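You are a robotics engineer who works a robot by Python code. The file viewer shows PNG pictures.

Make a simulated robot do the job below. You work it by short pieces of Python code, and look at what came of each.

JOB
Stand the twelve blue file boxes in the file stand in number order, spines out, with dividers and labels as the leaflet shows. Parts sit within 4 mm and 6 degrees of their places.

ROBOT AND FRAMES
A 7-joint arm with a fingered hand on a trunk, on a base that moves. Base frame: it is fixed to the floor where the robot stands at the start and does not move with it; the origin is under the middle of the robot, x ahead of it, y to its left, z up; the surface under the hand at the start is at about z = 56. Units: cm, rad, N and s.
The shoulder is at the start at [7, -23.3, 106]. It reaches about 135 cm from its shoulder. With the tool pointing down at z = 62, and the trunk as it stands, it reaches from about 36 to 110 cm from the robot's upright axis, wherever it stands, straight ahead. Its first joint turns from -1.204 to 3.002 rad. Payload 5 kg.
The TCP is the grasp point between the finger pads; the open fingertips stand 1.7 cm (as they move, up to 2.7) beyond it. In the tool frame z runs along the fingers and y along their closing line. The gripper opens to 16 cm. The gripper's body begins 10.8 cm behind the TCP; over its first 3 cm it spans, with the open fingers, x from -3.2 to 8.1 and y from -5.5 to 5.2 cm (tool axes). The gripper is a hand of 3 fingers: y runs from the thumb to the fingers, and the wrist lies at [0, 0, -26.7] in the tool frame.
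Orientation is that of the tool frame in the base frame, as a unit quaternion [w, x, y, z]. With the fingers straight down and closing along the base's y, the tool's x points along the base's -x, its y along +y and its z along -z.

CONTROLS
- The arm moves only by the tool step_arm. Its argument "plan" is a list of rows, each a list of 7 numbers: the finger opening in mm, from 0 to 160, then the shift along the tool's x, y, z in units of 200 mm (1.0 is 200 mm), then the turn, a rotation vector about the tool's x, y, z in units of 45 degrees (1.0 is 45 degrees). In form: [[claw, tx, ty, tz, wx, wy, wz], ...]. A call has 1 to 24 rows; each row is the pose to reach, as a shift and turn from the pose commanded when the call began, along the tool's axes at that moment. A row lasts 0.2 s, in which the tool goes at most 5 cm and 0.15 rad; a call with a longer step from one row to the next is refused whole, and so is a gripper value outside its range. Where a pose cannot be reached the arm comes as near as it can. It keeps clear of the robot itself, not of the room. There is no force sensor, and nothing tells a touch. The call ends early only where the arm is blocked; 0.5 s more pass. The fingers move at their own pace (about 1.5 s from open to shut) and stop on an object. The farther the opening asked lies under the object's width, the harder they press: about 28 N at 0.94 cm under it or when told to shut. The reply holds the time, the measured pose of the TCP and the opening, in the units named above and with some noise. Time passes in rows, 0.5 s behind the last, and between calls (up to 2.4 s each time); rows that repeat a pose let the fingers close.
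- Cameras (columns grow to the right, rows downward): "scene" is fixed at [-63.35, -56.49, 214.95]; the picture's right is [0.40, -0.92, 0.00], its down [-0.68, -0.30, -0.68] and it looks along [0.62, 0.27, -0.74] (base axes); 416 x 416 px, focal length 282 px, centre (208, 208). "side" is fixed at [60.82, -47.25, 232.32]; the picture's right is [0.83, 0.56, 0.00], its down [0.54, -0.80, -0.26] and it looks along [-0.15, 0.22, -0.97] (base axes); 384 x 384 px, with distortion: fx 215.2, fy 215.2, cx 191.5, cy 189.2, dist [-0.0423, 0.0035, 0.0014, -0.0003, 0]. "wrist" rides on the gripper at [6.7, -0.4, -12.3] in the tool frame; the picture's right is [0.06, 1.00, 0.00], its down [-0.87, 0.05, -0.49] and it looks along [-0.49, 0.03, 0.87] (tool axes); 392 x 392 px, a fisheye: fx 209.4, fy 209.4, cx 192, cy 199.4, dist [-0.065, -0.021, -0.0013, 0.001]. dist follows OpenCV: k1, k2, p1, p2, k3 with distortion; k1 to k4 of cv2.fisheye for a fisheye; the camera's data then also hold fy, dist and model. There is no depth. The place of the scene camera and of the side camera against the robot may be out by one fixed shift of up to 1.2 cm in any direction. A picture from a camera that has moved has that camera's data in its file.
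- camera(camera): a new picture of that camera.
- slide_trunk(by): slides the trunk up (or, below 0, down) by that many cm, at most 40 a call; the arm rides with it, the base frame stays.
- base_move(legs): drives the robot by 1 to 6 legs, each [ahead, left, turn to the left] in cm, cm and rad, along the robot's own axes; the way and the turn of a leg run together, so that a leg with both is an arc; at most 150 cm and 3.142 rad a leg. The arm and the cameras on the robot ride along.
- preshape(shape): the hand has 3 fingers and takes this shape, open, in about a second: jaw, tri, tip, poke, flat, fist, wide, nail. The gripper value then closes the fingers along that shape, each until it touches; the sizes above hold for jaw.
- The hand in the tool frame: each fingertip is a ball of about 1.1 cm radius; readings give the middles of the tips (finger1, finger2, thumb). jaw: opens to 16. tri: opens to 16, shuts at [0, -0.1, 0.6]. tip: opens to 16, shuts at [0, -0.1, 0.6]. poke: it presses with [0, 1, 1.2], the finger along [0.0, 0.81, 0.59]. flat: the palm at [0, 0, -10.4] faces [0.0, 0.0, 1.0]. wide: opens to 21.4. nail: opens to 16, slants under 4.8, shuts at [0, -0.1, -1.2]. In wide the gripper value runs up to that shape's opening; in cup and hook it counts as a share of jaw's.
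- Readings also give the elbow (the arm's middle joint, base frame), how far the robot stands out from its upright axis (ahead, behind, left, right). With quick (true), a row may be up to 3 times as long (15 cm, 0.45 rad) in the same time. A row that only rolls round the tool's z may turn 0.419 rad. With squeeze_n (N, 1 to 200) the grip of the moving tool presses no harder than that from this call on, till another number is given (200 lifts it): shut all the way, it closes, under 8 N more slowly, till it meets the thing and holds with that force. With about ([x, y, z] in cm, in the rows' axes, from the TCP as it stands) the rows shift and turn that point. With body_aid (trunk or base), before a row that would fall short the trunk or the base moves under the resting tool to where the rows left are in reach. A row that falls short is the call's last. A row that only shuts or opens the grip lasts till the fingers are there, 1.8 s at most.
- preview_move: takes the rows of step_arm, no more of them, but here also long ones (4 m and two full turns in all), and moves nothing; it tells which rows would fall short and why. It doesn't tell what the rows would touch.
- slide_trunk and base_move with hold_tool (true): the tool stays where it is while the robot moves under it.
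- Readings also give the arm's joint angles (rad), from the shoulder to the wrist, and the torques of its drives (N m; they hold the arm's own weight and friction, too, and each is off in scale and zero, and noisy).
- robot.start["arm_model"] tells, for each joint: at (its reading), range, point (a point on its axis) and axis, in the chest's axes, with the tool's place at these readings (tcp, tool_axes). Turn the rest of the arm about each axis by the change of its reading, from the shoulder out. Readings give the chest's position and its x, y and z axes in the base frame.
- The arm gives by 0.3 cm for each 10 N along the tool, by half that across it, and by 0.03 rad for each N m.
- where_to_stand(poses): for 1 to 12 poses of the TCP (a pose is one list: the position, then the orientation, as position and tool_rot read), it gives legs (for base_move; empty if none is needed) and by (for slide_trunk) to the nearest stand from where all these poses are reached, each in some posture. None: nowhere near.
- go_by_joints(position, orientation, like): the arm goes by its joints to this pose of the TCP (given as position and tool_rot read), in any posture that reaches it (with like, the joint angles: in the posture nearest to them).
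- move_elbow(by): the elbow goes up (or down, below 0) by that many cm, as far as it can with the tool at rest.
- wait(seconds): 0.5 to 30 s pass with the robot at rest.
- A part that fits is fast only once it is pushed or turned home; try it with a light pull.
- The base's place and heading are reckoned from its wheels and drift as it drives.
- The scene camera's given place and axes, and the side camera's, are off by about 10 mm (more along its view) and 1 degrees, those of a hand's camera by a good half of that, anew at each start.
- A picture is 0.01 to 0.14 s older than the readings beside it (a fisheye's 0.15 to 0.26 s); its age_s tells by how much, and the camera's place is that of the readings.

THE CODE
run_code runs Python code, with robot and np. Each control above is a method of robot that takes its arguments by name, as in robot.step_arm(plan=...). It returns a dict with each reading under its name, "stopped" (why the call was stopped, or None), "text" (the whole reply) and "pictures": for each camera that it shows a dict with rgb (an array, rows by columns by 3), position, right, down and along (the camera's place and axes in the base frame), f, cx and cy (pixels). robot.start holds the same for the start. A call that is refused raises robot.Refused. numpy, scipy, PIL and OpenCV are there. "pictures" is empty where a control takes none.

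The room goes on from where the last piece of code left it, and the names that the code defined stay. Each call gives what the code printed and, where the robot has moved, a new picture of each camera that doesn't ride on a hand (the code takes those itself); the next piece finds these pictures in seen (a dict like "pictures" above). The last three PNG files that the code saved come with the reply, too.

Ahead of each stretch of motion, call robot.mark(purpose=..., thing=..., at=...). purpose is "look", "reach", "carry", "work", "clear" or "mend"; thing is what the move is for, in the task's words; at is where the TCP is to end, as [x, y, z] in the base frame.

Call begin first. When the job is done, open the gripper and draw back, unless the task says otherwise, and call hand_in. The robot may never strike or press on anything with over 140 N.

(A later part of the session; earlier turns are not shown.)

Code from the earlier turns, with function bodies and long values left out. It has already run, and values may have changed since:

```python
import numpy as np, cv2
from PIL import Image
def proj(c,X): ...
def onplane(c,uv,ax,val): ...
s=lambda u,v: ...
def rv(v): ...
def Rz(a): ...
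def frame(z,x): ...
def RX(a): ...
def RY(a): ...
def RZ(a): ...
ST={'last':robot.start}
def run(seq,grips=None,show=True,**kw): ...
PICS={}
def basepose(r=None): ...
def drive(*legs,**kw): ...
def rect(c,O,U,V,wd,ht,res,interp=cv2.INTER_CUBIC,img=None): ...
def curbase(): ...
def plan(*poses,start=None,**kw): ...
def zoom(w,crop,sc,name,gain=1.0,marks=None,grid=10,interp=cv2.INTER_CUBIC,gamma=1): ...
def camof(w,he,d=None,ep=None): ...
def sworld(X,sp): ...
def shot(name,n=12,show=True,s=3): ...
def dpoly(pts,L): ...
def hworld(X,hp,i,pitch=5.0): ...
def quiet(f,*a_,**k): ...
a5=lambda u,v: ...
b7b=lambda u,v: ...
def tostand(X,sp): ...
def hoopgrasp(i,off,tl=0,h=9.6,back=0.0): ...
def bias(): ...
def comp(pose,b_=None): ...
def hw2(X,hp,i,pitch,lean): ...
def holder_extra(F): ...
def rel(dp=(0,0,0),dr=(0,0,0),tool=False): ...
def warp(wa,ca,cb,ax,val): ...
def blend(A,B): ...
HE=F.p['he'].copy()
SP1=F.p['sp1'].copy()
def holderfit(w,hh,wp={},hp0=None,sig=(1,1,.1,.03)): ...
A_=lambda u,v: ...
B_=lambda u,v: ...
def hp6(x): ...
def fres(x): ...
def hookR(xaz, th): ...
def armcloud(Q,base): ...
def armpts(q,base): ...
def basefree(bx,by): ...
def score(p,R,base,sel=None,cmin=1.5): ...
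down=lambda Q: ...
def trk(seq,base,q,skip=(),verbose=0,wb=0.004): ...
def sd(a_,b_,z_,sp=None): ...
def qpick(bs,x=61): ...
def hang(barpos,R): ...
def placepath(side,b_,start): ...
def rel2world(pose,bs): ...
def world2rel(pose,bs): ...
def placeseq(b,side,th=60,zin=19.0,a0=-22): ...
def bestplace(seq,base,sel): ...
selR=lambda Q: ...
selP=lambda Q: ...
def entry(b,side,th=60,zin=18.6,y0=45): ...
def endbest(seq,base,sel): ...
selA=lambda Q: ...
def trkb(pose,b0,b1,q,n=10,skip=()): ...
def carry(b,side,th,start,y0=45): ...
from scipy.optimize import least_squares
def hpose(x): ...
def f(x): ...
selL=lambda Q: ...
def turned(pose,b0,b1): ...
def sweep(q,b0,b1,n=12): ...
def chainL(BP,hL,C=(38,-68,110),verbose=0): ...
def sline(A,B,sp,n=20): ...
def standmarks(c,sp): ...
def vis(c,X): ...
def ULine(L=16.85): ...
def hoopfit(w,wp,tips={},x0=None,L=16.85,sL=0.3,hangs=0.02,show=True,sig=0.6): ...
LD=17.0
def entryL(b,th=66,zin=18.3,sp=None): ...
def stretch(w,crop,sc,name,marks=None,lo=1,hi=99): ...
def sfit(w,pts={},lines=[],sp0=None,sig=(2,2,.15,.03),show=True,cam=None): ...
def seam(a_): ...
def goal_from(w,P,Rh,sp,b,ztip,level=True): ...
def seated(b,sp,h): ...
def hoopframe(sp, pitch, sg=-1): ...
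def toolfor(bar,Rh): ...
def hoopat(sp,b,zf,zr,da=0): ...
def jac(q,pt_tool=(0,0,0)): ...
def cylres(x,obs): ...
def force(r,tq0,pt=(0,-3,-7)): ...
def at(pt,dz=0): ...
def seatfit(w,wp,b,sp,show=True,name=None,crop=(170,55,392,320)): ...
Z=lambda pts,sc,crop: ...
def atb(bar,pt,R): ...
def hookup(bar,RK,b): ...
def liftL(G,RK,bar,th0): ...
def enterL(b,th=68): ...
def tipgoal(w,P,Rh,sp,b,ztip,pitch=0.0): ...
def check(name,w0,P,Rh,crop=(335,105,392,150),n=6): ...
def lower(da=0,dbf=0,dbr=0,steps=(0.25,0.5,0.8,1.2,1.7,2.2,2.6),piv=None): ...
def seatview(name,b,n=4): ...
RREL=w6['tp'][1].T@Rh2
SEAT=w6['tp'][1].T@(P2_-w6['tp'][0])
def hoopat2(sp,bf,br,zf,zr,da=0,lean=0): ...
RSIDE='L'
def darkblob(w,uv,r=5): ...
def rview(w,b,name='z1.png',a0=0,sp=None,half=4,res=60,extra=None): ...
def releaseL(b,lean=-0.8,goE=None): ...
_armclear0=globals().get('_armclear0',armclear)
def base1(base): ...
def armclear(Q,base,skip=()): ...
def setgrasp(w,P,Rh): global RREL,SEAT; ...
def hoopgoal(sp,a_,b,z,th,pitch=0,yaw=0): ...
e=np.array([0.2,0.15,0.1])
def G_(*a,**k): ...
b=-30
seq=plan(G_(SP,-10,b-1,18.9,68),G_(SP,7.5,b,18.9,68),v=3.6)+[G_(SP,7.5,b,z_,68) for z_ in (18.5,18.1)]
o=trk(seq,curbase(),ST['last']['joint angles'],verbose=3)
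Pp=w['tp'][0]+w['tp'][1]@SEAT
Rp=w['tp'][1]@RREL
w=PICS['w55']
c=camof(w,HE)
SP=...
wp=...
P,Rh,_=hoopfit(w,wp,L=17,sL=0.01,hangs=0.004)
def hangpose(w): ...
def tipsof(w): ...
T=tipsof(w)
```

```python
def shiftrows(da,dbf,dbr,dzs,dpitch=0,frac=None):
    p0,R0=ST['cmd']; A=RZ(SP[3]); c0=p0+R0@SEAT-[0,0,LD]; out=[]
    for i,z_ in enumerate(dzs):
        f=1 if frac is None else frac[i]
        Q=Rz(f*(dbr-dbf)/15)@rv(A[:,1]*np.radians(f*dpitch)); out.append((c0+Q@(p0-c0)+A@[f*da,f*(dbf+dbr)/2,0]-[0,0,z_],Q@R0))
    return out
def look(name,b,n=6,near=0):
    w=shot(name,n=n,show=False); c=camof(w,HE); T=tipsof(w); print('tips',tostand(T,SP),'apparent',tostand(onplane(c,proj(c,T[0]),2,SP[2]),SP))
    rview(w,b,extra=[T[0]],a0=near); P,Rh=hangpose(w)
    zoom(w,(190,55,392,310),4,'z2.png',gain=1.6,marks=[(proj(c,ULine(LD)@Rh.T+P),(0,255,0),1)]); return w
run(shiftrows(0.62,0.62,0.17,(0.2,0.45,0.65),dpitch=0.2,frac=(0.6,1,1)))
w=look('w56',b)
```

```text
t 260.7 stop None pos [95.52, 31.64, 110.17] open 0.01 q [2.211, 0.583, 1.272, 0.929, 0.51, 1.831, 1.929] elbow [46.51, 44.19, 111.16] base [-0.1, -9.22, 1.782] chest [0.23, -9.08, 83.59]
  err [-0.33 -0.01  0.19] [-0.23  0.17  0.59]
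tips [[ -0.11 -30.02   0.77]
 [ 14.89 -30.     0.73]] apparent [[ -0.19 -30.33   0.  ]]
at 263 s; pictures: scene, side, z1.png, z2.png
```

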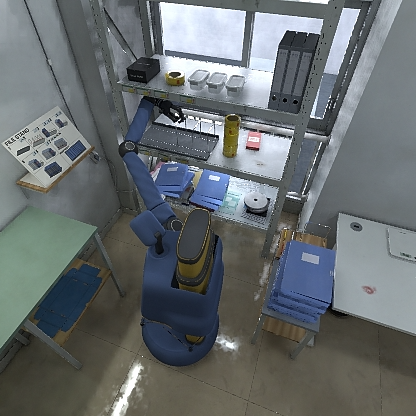

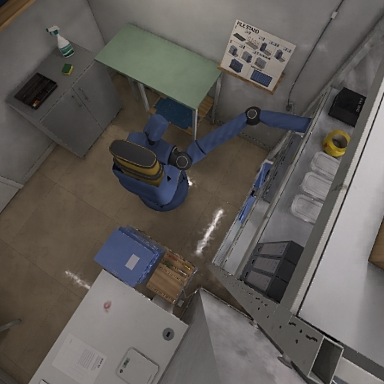

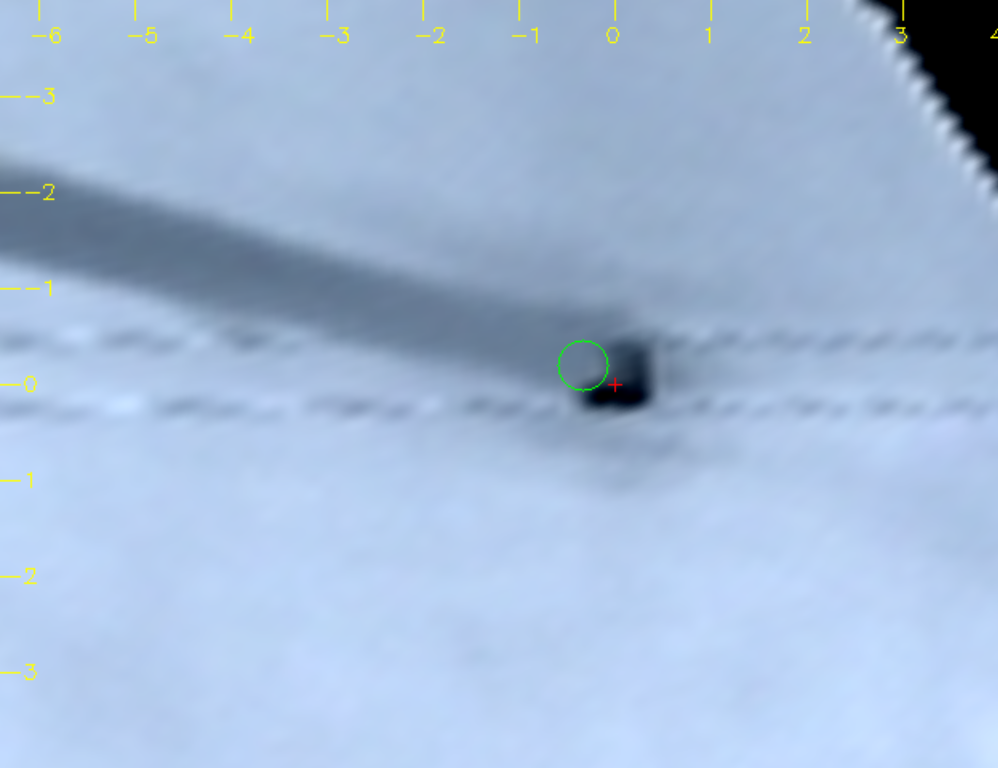

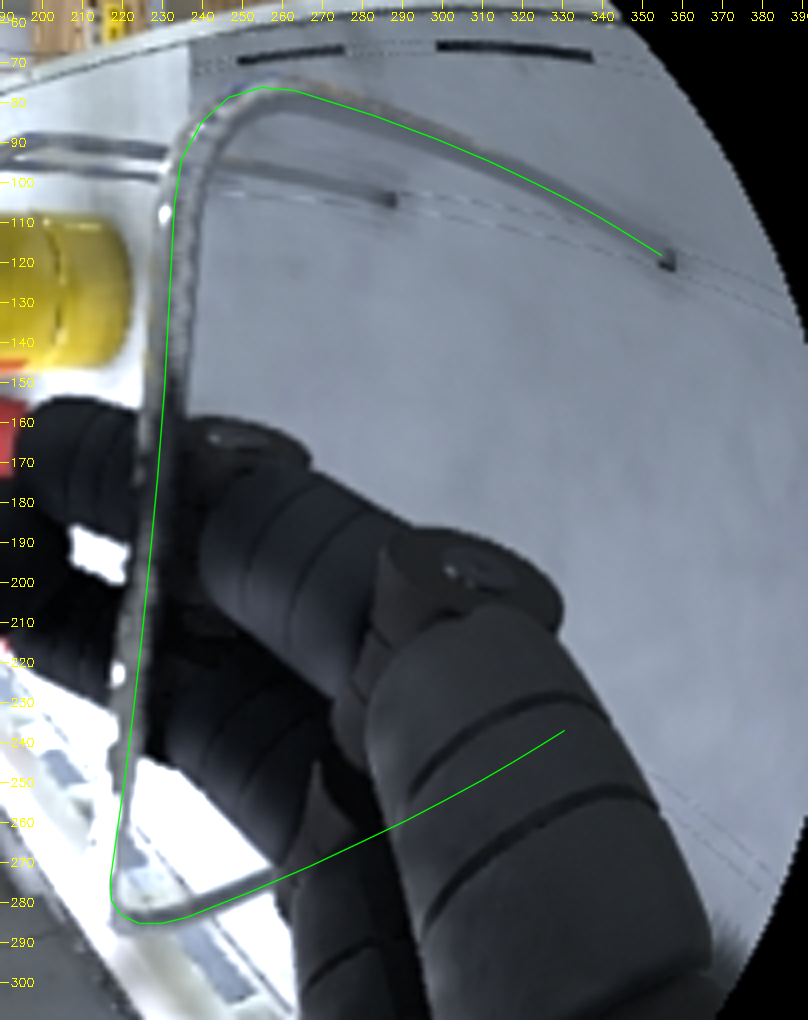

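```python
run(shiftrows(0.22,-0.03,-0.03,(0.2,0.4,0.6,0.8,1.1,1.5,2.0,2.4),frac=(1,)*8))
w=seatview('w57',b); rview(w,b)
```

```text
t 266.9 stop None pos [95.83, 31.61, 107.85] open 0.01 q [2.19, 0.581, 1.3, 0.963, 0.529, 1.805, 1.97] elbow [46.67, 44.62, 110.65] base [-0.1, -9.22, 1.782] chest [0.22, -9.07, 83.82]
  err [-0.24 -0.03  0.27] [-0.23  0.17  0.59]
at 268 s; pictures: scene, side, z2.png, z1.png
```

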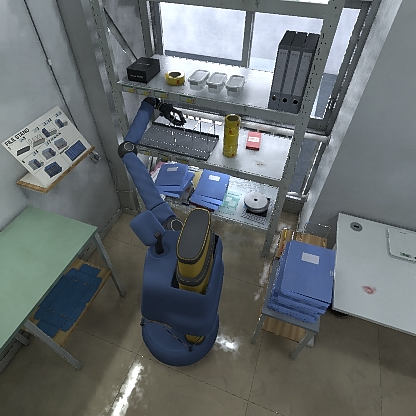

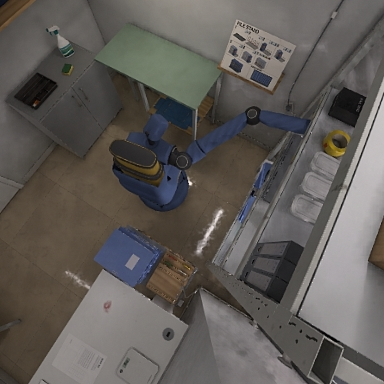

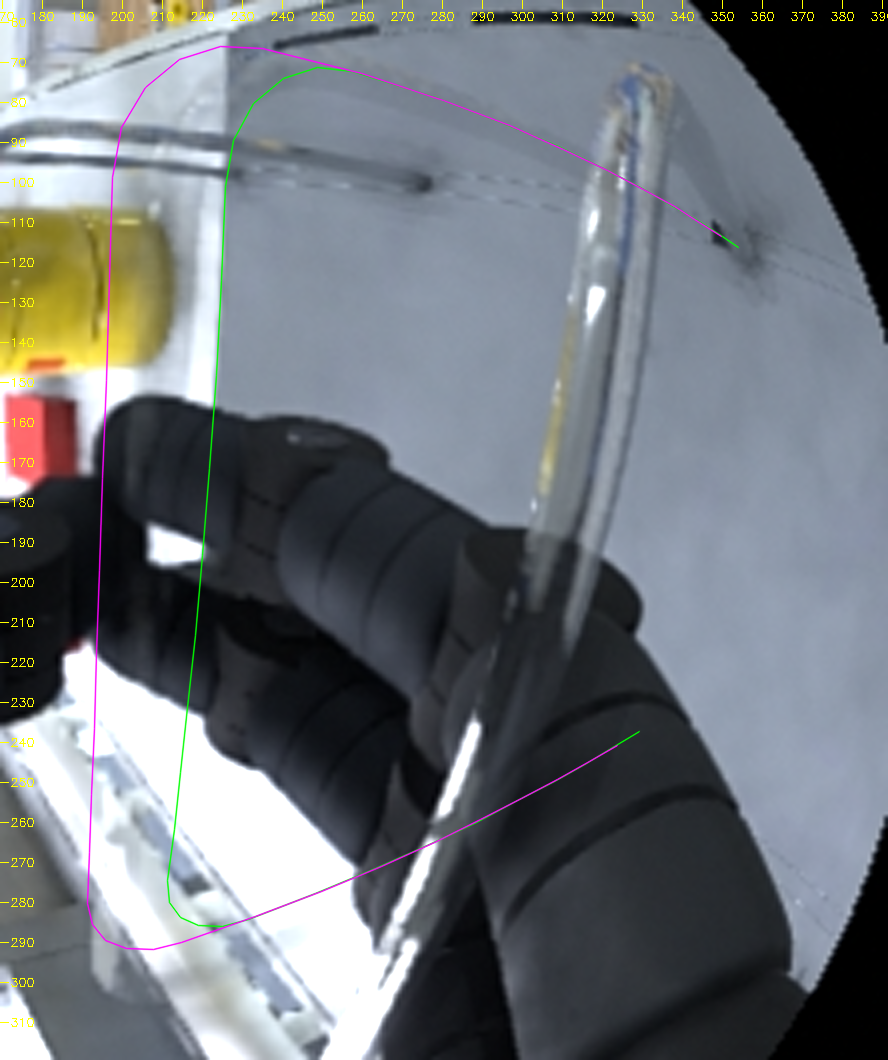

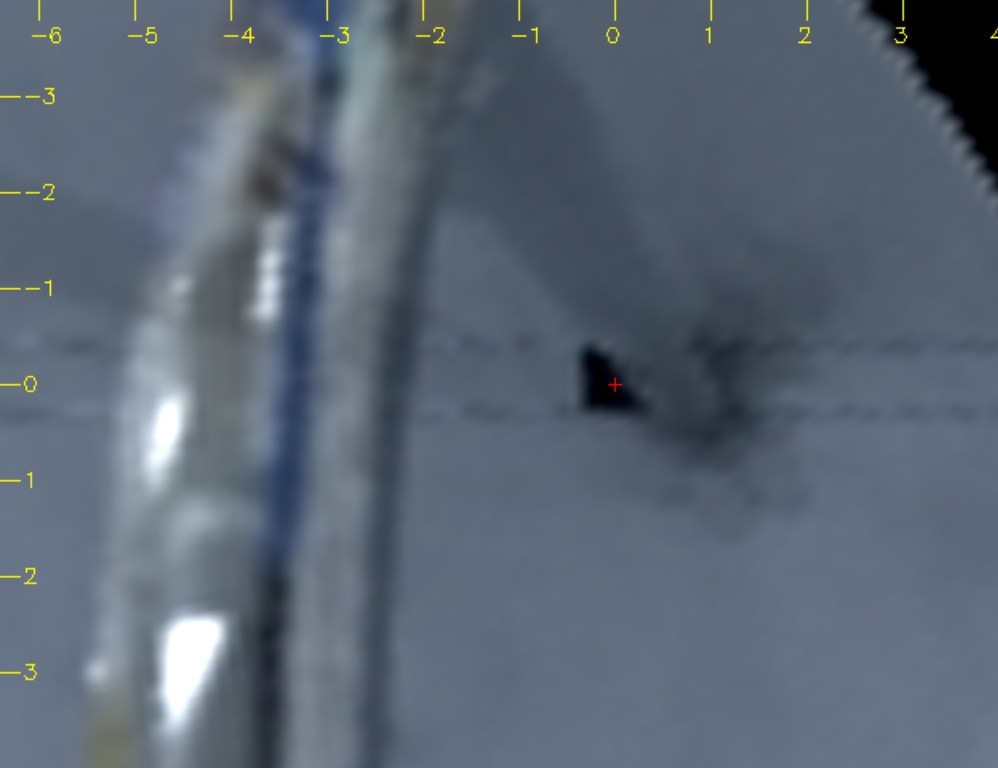

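```python
w=shot('w58',n=3); rview(w,b)
```

```text
at 271 s; pictures: w58.png, z1.png
```

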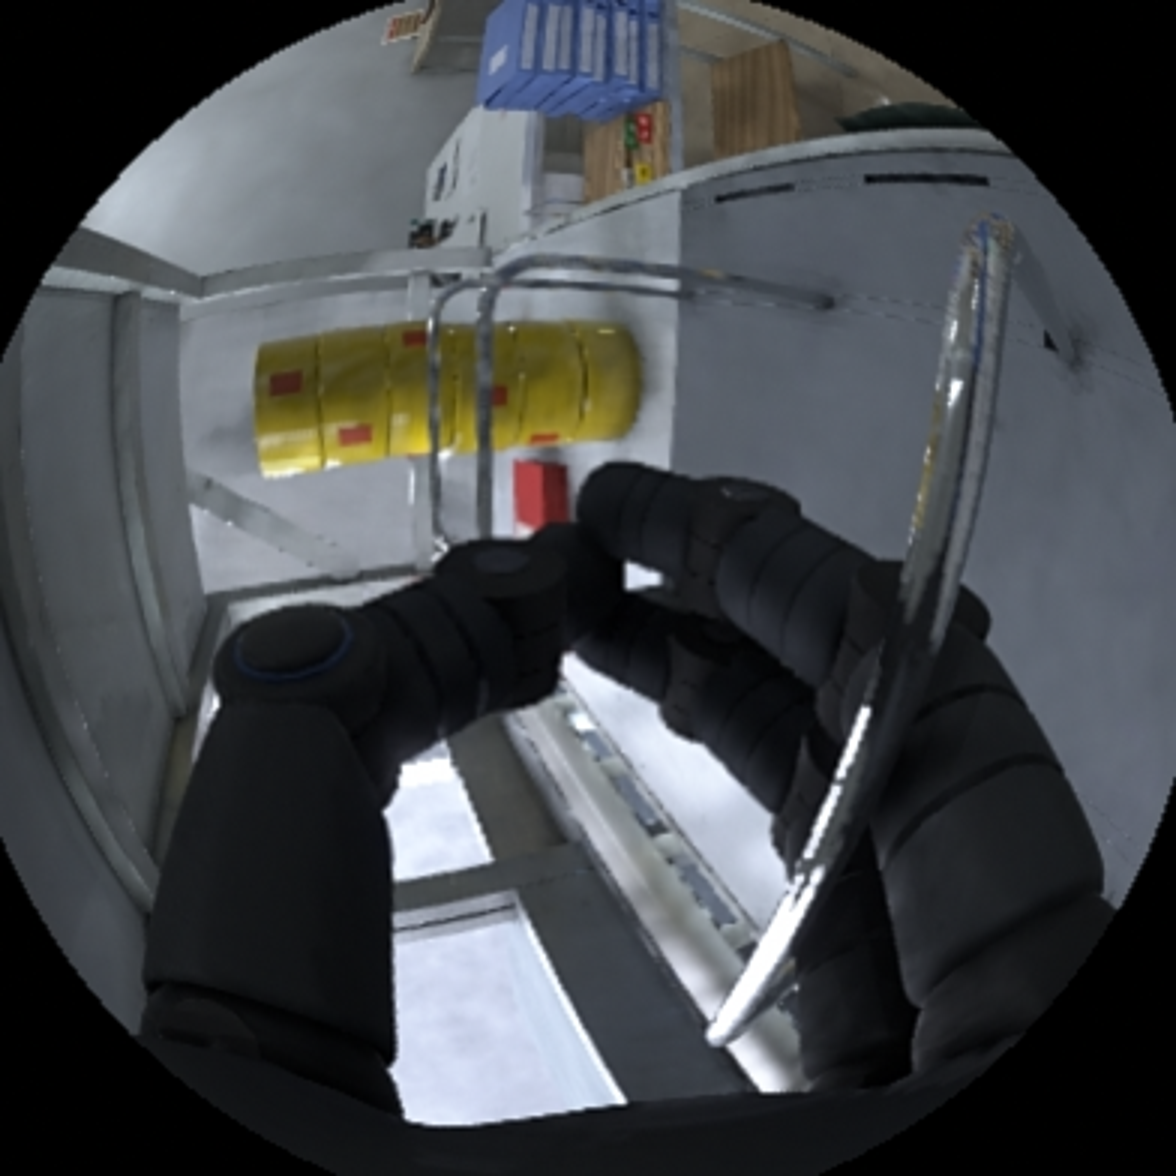

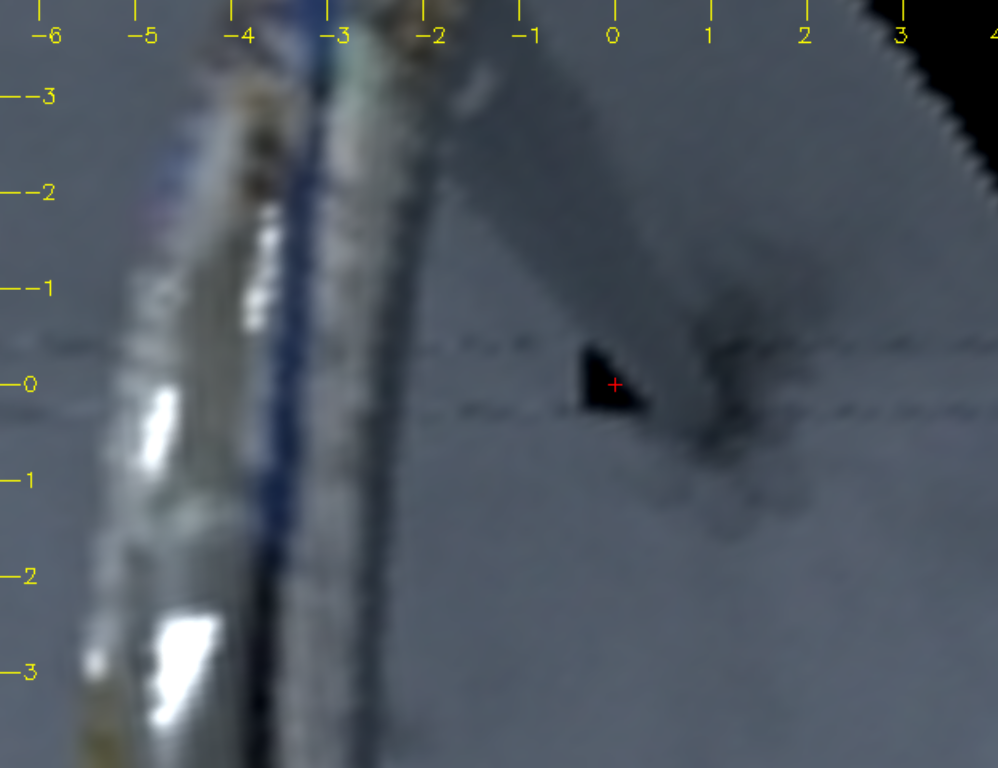

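```python
w=PICS['w58']; c=camof(w,HE)
wp=np.array([s(*p) for p in [(988,245),(975,320),(960,430),(937,560),(915,660),(868,770),(822,865),(775,950),(735,1010),(716,1035),(1040,305),(1058,340)]])
def standingfit(w,wp,x0,tipF=None):
    c=camof(w,HE)
    def L_(x): return sworld((ULine(LD-.28)+[0,0,LD-.28])@(RZ(x[2])@RX(-x[3])).T+[x[0],x[1],.28],SP)
    def f(x):
        L=L_(x); out=[dpoly(wp,proj(c,L))/1.0]
        if tipF is not None: out.append((tostand(L[0],SP)[0,:2]-tipF)/.08)
        return np.concatenate(out)
    o=least_squares(f,x0); L=L_(o.x); print(o.x[:2],np.degrees(o.x[2:]),'rms',np.sqrt((o.fun**2).mean()),'tips',tostand(L[[0,-1]],SP),'bar',tostand(L[len(L)//2-1:len(L)//2+1].mean(0),SP),'in tool',(L[[15,-16]]-w['tp'][0])@w['tp'][1])
    zoom(w,(190,55,392,360),4,'z2.png',gain=1.6,marks=[(proj(c,L),(0,255,0),1)]); return o.x,L
x,L=standingfit(w,wp,[7.7,-29,0,0.3],(0.27,-29.05))
```

```text
[  7.87 -29.38] [-2.38 17.97] rms 1.0708504409787158 tips [[  0.37 -29.07   0.28]
 [ 15.36 -29.7    0.28]] bar [[  8.08 -24.23  16.18]] in tool [[ 4.71  2.46 -7.35]
 [-3.84  2.6  -7.75]]
at 271 s; pictures: z2.png
```

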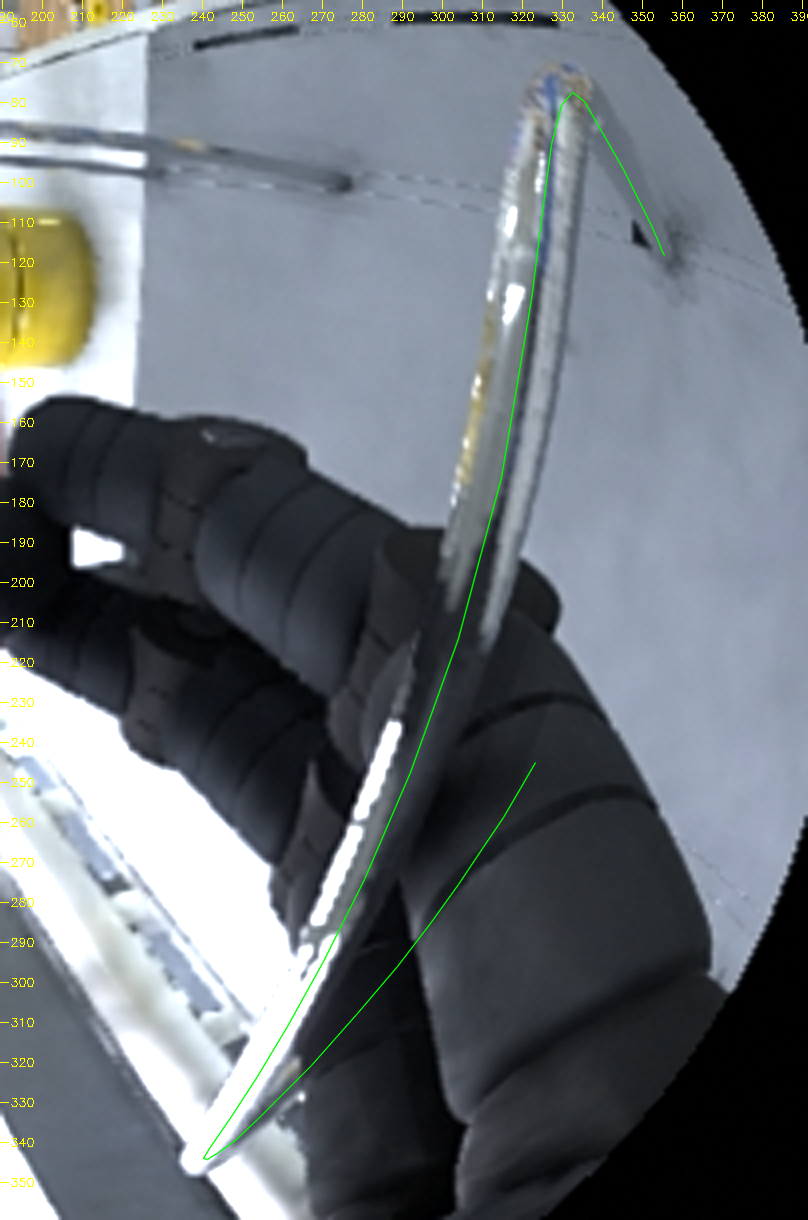

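```python
SEAT=np.array([0.3,3.4,-5.0]); RREL=np.stack([[1,0,0],[0,0,0],[0,0,0]],1).astype(float)
e=np.array([-0.2,0,0.2])
W=[G_(SP,8.05,-24.4,15.4,67,yaw=-3),G_(SP,8.0,-24.9,16.35,66,yaw=-2.4),G_(SP,7.9,-26.3,16.75,65,yaw=-2),G_(SP,7.8,-28,17.0,64,yaw=-1.5),G_(SP,7.7,-29.4,17.2,64,yaw=-1),G_(SP,7.6,-30.2,17.4,64,yaw=-.3),G_(SP,7.5,-30.7,17.45,64),G_(SP,7.5,-30.8,17.45,64)]
print([(g[0]-ST['cmd'][0]).round(2).tolist() for g in W])
o=trk(W,curbase(),ST['last']['joint angles']); print(o['m'],o['cl'])
robot.mark(purpose='mend',thing='divider',at=[float(x) for x in W[-1][0]])
run(W)
w=shot('w59',n=4); rview(w,b)
```

```text
[[0.09, 1.9, 0.88], [0.14, 1.39, 1.73], [0.18, -0.03, 2.03], [0.26, -1.75, 2.17], [0.31, -3.14, 2.37], [0.34, -3.94, 2.57], [0.31, -4.44, 2.62], [0.31, -4.54, 2.62]]
0.19 (3.8, 'beam', 6)
t 273.3 stop None pos [96.16, 27.09, 110.27] open 0.01 q [2.229, 0.536, 1.201, 1.065, 0.611, 1.637, 1.927] elbow [44.38, 44.09, 113.33] base [-0.1, -9.22, 1.782] chest [0.17, -9.12, 83.69]
  err [-0.22 -0.01  0.07] [0.08 0.32 0.33]
at 275 s; pictures: scene, side, w59.png, z1.png
```

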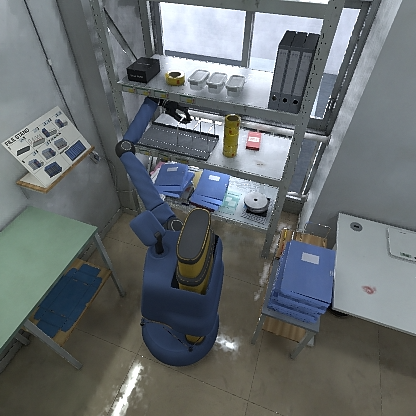

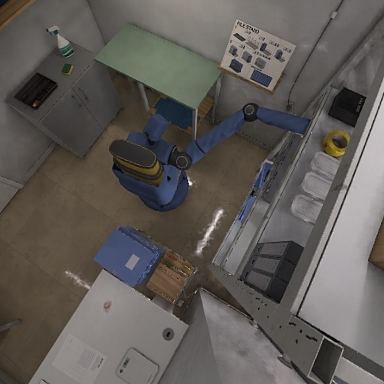

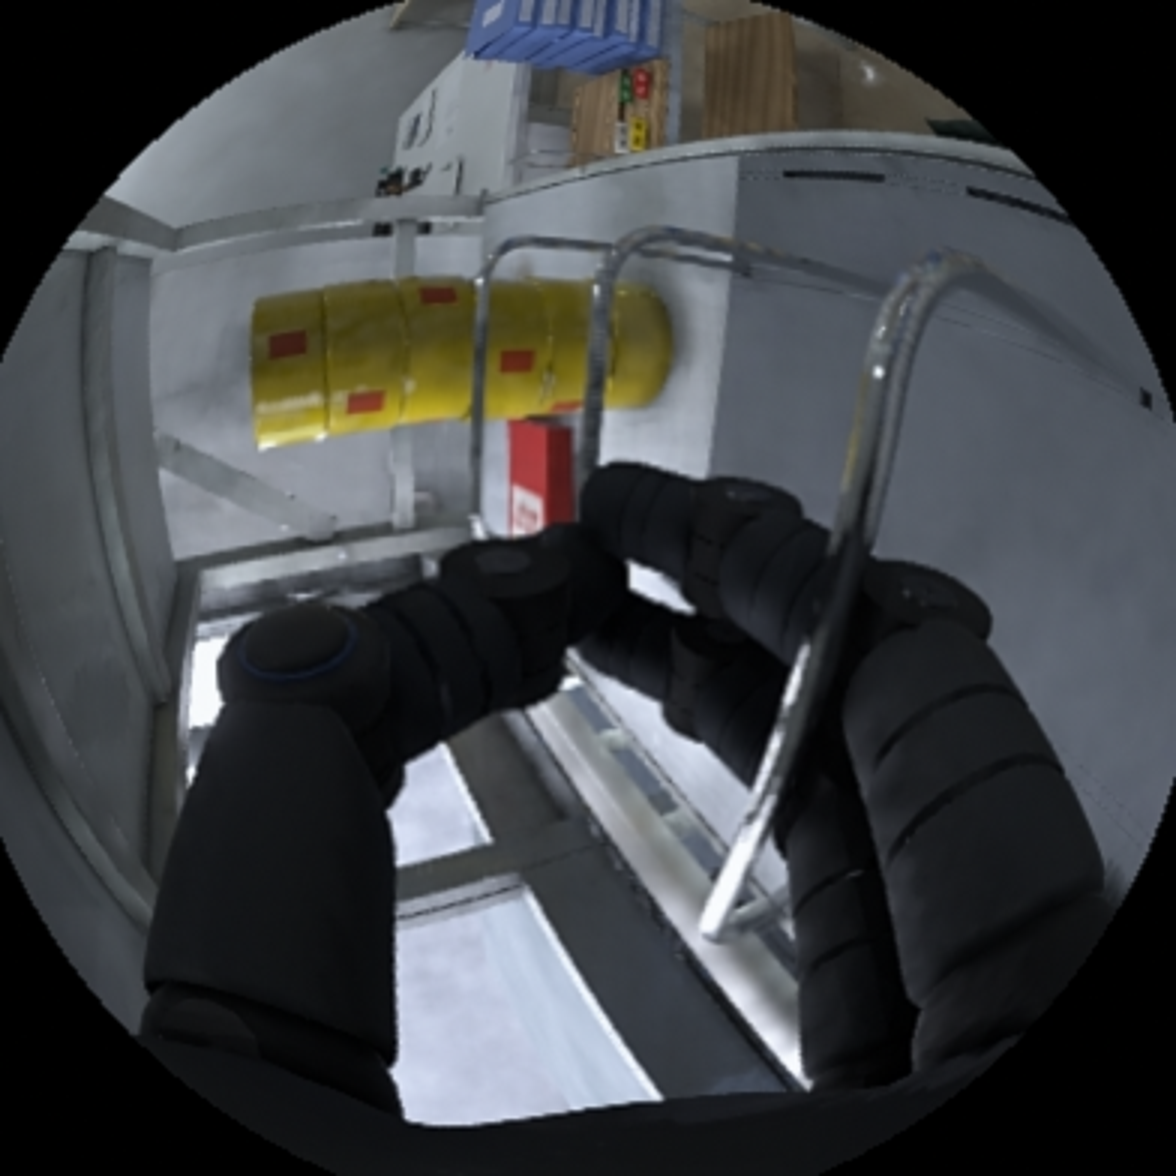

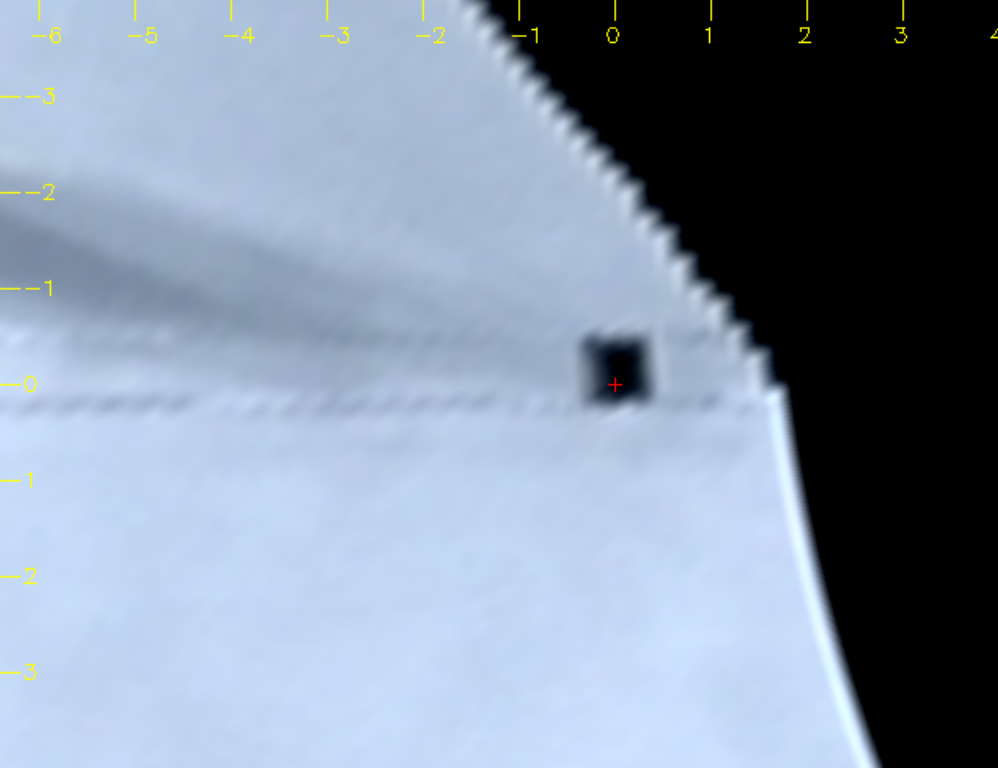

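```python
def frames(n,b,name='z1.png',a0=0,lo=-6,wd=8):
    ims=[]; c=camof(PICS[list(PICS)[-1]],HE); A=RZ(SP[3])
    for i in range(n):
        rgb=robot.camera(camera='wrist')['pictures']['wrist']['rgb']
        im=rect(dict(c,rgb=rgb),sworld([a0-2,b+lo,0],SP),A[:,1],A[:,0],wd,3.5,45); im=cv2.GaussianBlur(im,(0,0),1.5); m=np.median(im); im=np.clip((im-m)*4+150,0,255).astype(np.uint8).copy()
        cv2.drawMarker(im,(int(-lo*45),90),(255,0,0),cv2.MARKER_CROSS,9,1); ims.append(im)
    k=3; Image.fromarray(np.vstack([np.hstack(ims[i:i+k]) for i in range(0,n,k)])).save(name)
frames(12,b)
```

```text
at 281 s; pictures: z1.png
```

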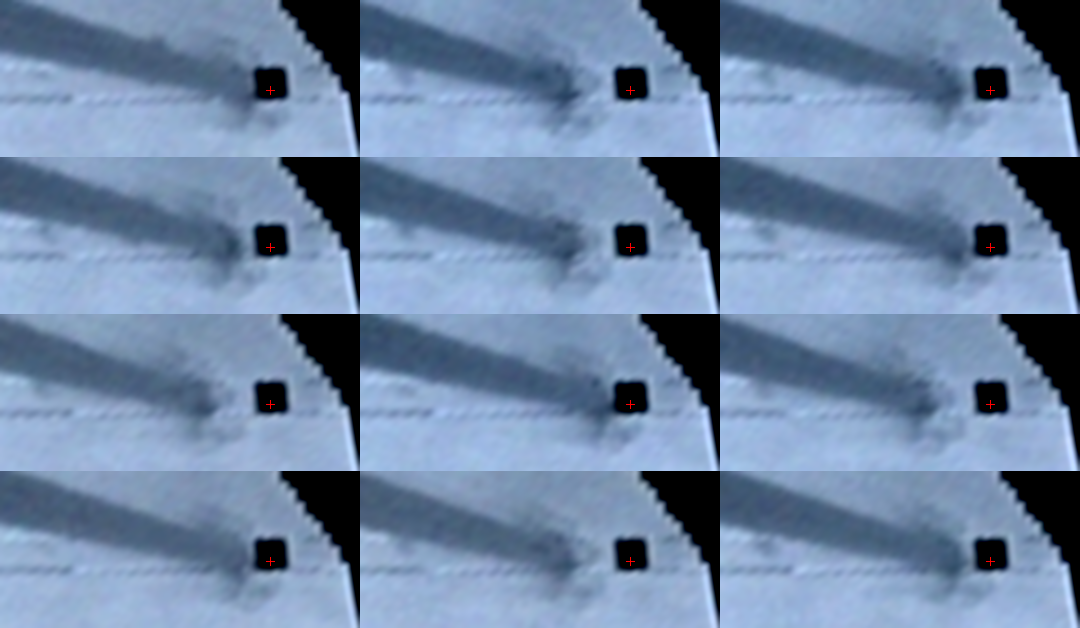

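```python
w=shot('w60',n=6,show=False); c=camof(w,HE)
zoom(w,(220,70,392,330),5,'z2.png',gain=1.9)
```

```text
at 285 s; pictures: z2.png
```

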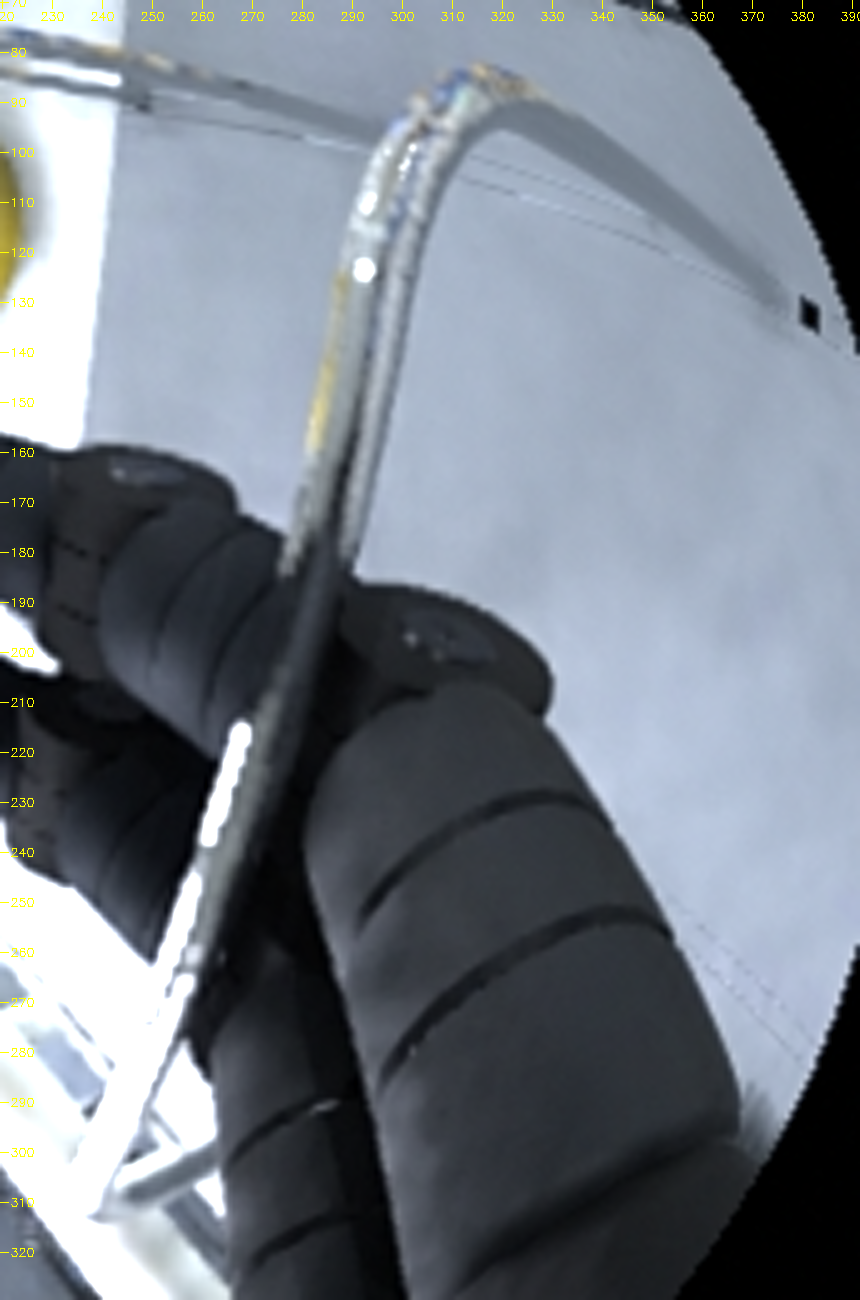

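```python
def hoopfit(w,wp,tips={},L=17,sL=0.01,hangs=0.004,show=True,sig=0.6,seat=None,name=None):
    c=camof(w,HE); p,R=w['tp']; R0=frame([0,0,1],R[:,0]); p0=p+R@(SEAT if seat is None else seat)
    def pose(x): return p0+x[:3],R0@rv(x[3:6])
    def f(x):
        P,Rh=pose(x); U=proj(c,ULine(x[6])@Rh.T+P); out=[dpoly(wp,U)/sig,[(x[6]-L)/sL],[Rh[2,1]/hangs],x[:3]/2]
        for k,uv in tips.items(): out.append((U[-1 if k>0 else 0]-uv)/0.8)
        return np.concatenate(out)
    o=least_squares(f,np.r_[np.zeros(6),L]); P,Rh=pose(o.x); Lf=o.x[6]; C=np.linalg.inv(o.jac.T@o.jac)
    def tp(x): P,Rh=pose(x); return tostand([P+Rh@[7.5,0,-x[6]],P+Rh@[-7.5,0,-x[6]]],SP).ravel()
    Jt=np.array([(tp(o.x+np.eye(7)[i]*1e-4)-tp(o.x))/1e-4 for i in range(7)]).T
    if show: print('seat',R.T@(P-p),'L %.2f'%Lf,'rot',np.degrees(o.x[3:6]),'rms %.2f'%np.sqrt((o.fun[:len(wp)]**2).mean()),'tips',tp(o.x),'sd',np.sqrt(np.diag(Jt@C@Jt.T)))
    if name: zoom(w,(190,55,392,330),4,name,gain=1.7,marks=[(proj(c,ULine(Lf)@Rh.T+P),(0,255,0),1)])
    return P,Rh,Lf
w=PICS['w60']
wp=Z([(750,275),(690,218),(620,165),(550,120),(490,90),(445,112),(405,165),(380,240),(362,340),(342,450),(320,555),(278,680),(238,790),(200,900),(160,1010),(120,1120),(95,1190),(100,1212),(140,1197),(180,1173),(208,1158)],5,(220,70))
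P,Rh,_=hoopfit(w,wp,name='z2.png'); setgrasp(w,P,Rh)
```

```text
seat [ 0.07  2.79 -4.93] L 17.00 rot [ 0.03 -0.72 -0.79] rms 1.25 tips [ -0.03 -31.02   1.    14.96 -31.13   0.81] sd [0.06 0.07 0.07 0.07 0.07 0.04]
at 285 s; pictures: z2.png
```

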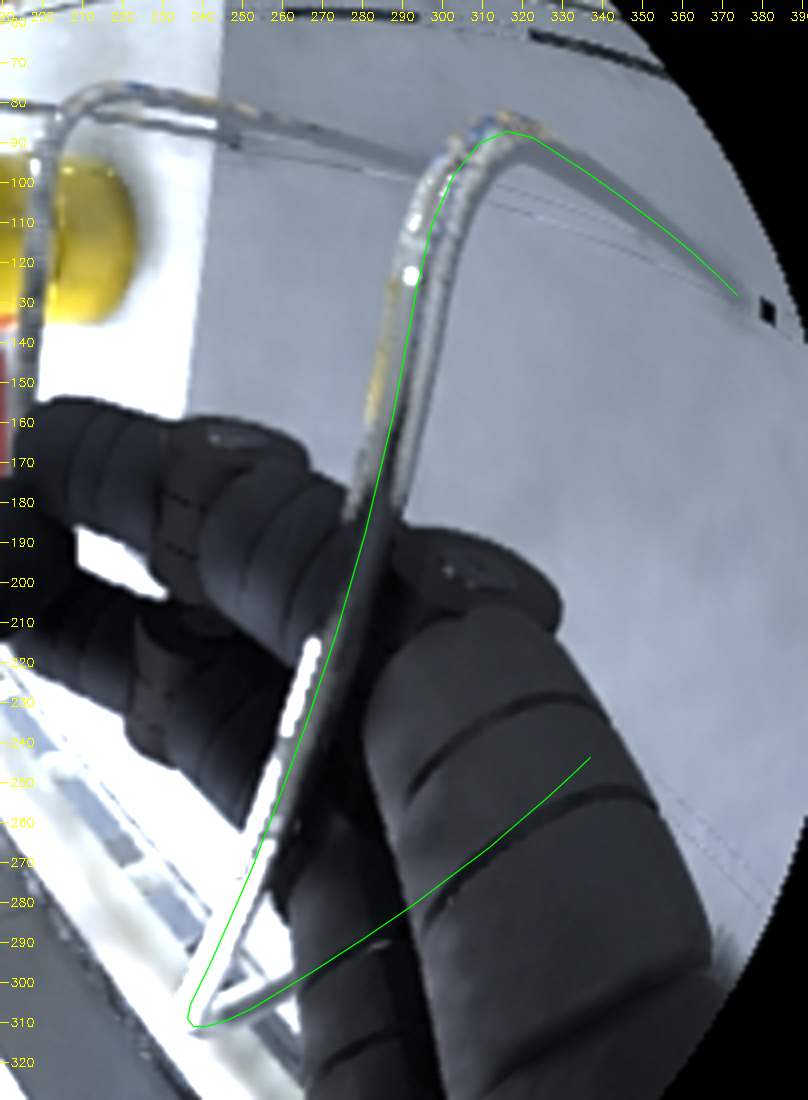

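```python
w=PICS['w60']; e=w['tp'][0]-ST['cmd'][0]; print(e)
A0=7.37
W=[G_(SP,A0,b_,h_,64,yaw=-0.1) for b_,h_ in [(-31.05,17.6),(-30.95,17.25),(-30.3,16.95),(-29.3,16.8),(-28.2,16.6),(-27.2,16.45),(-26.7,16.45)]]
run(W)
w=shot('w61',n=4,show=False); rview(w,b); zoom(w,(190,55,392,340),4,'z2.png',gain=1.7)
```

```text
[-0.22  0.06  0.12]
t 289.0 stop None pos [95.38, 31.67, 109.02] open 0.01 q [2.215, 0.517, 1.276, 1.033, 0.559, 1.679, 1.934] elbow [43.38, 44.9, 112.78] base [-0.1, -9.22, 1.782] chest [0.16, -9.11, 83.69]
  err [-0.41  0.23  0.26] [0.16 0.25 0.61]
at 290 s; pictures: scene, side, z1.png, z2.png
```

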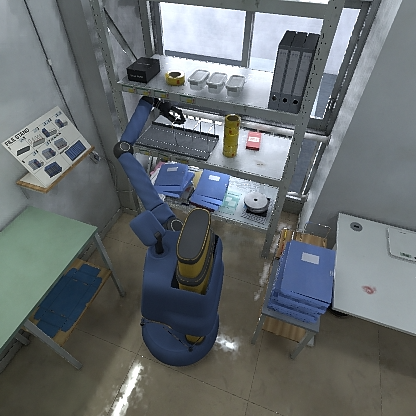

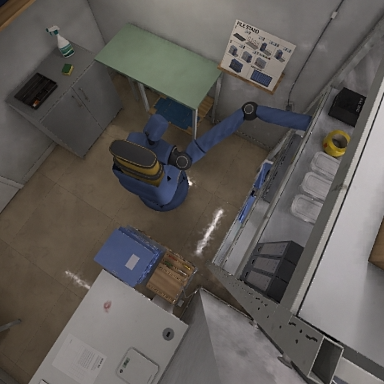

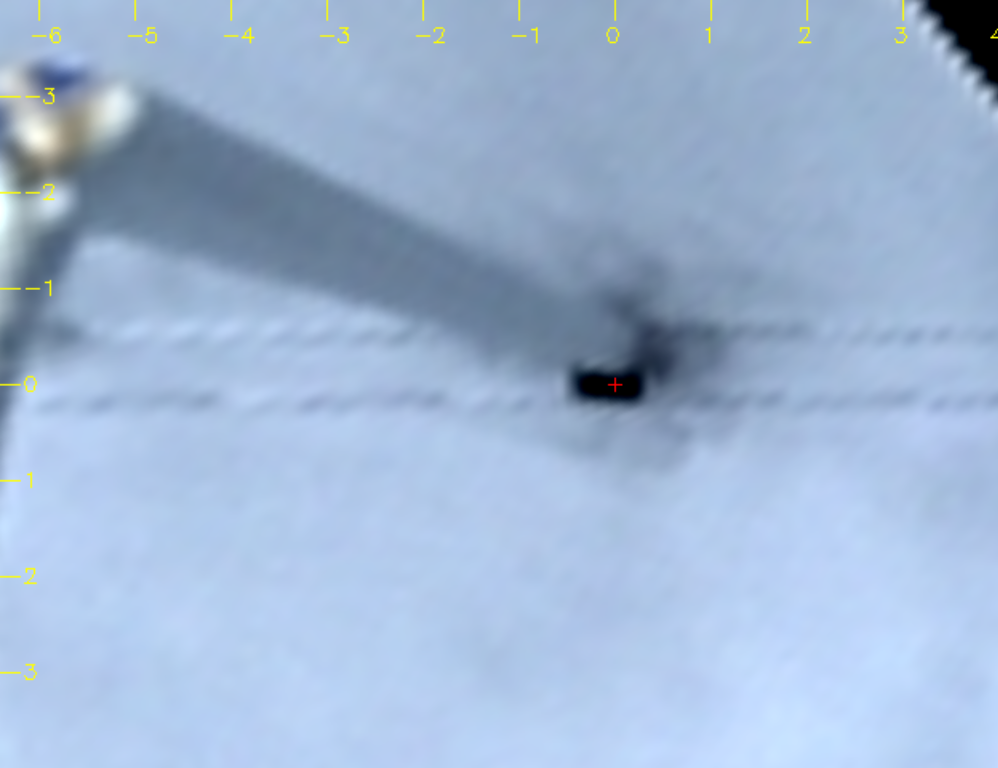

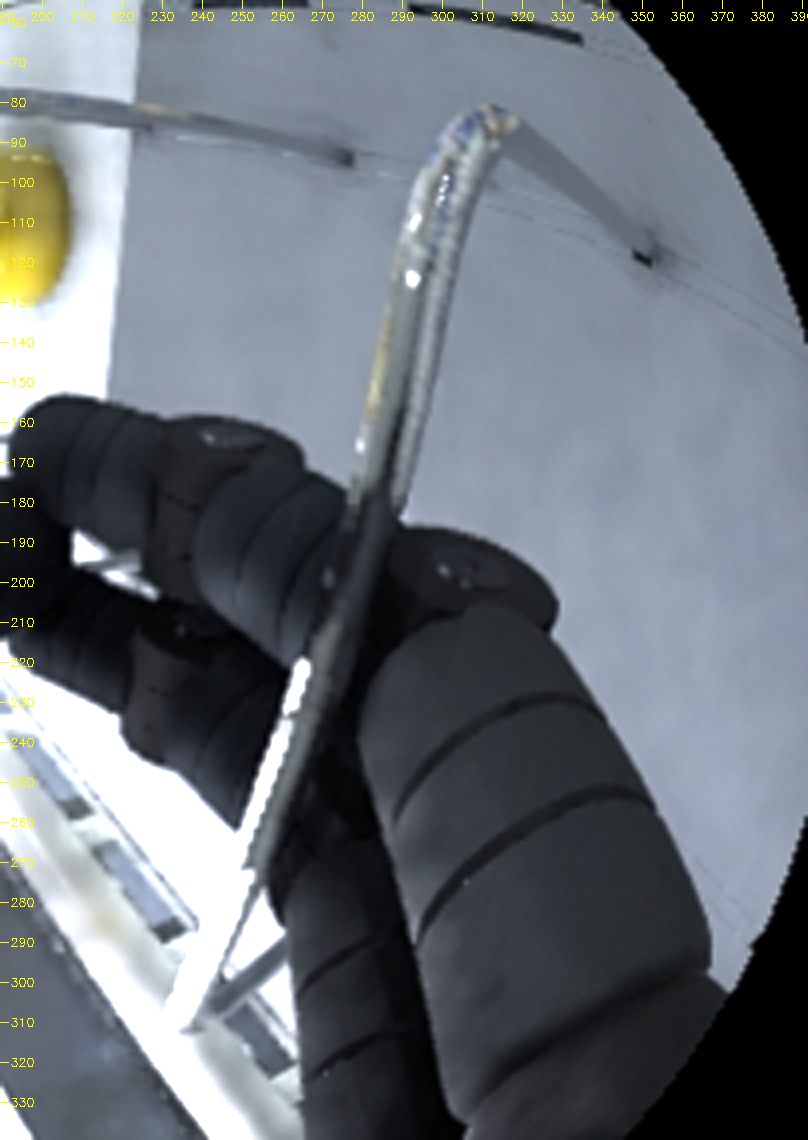

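```python
run(shiftrows(0.35,-0.2,-0.2,(0.0,0.05),frac=(0.5,1)))
w=shot('w62',n=4,show=False); rview(w,b); zoom(w,(190,55,392,340),4,'z2.png',gain=1.7)
```

```text
t 293.1 stop None pos [95.97, 31.34, 108.97] open 0.01 q [2.217, 0.527, 1.272, 1.025, 0.555, 1.677, 1.929] elbow [43.82, 45.02, 112.43] base [-0.1, -9.22, 1.782] chest [0.17, -9.11, 83.69]
  err [-0.18  0.08  0.26] [0.15 0.4  0.65]
at 294 s; pictures: scene, side, z1.png, z2.png
```

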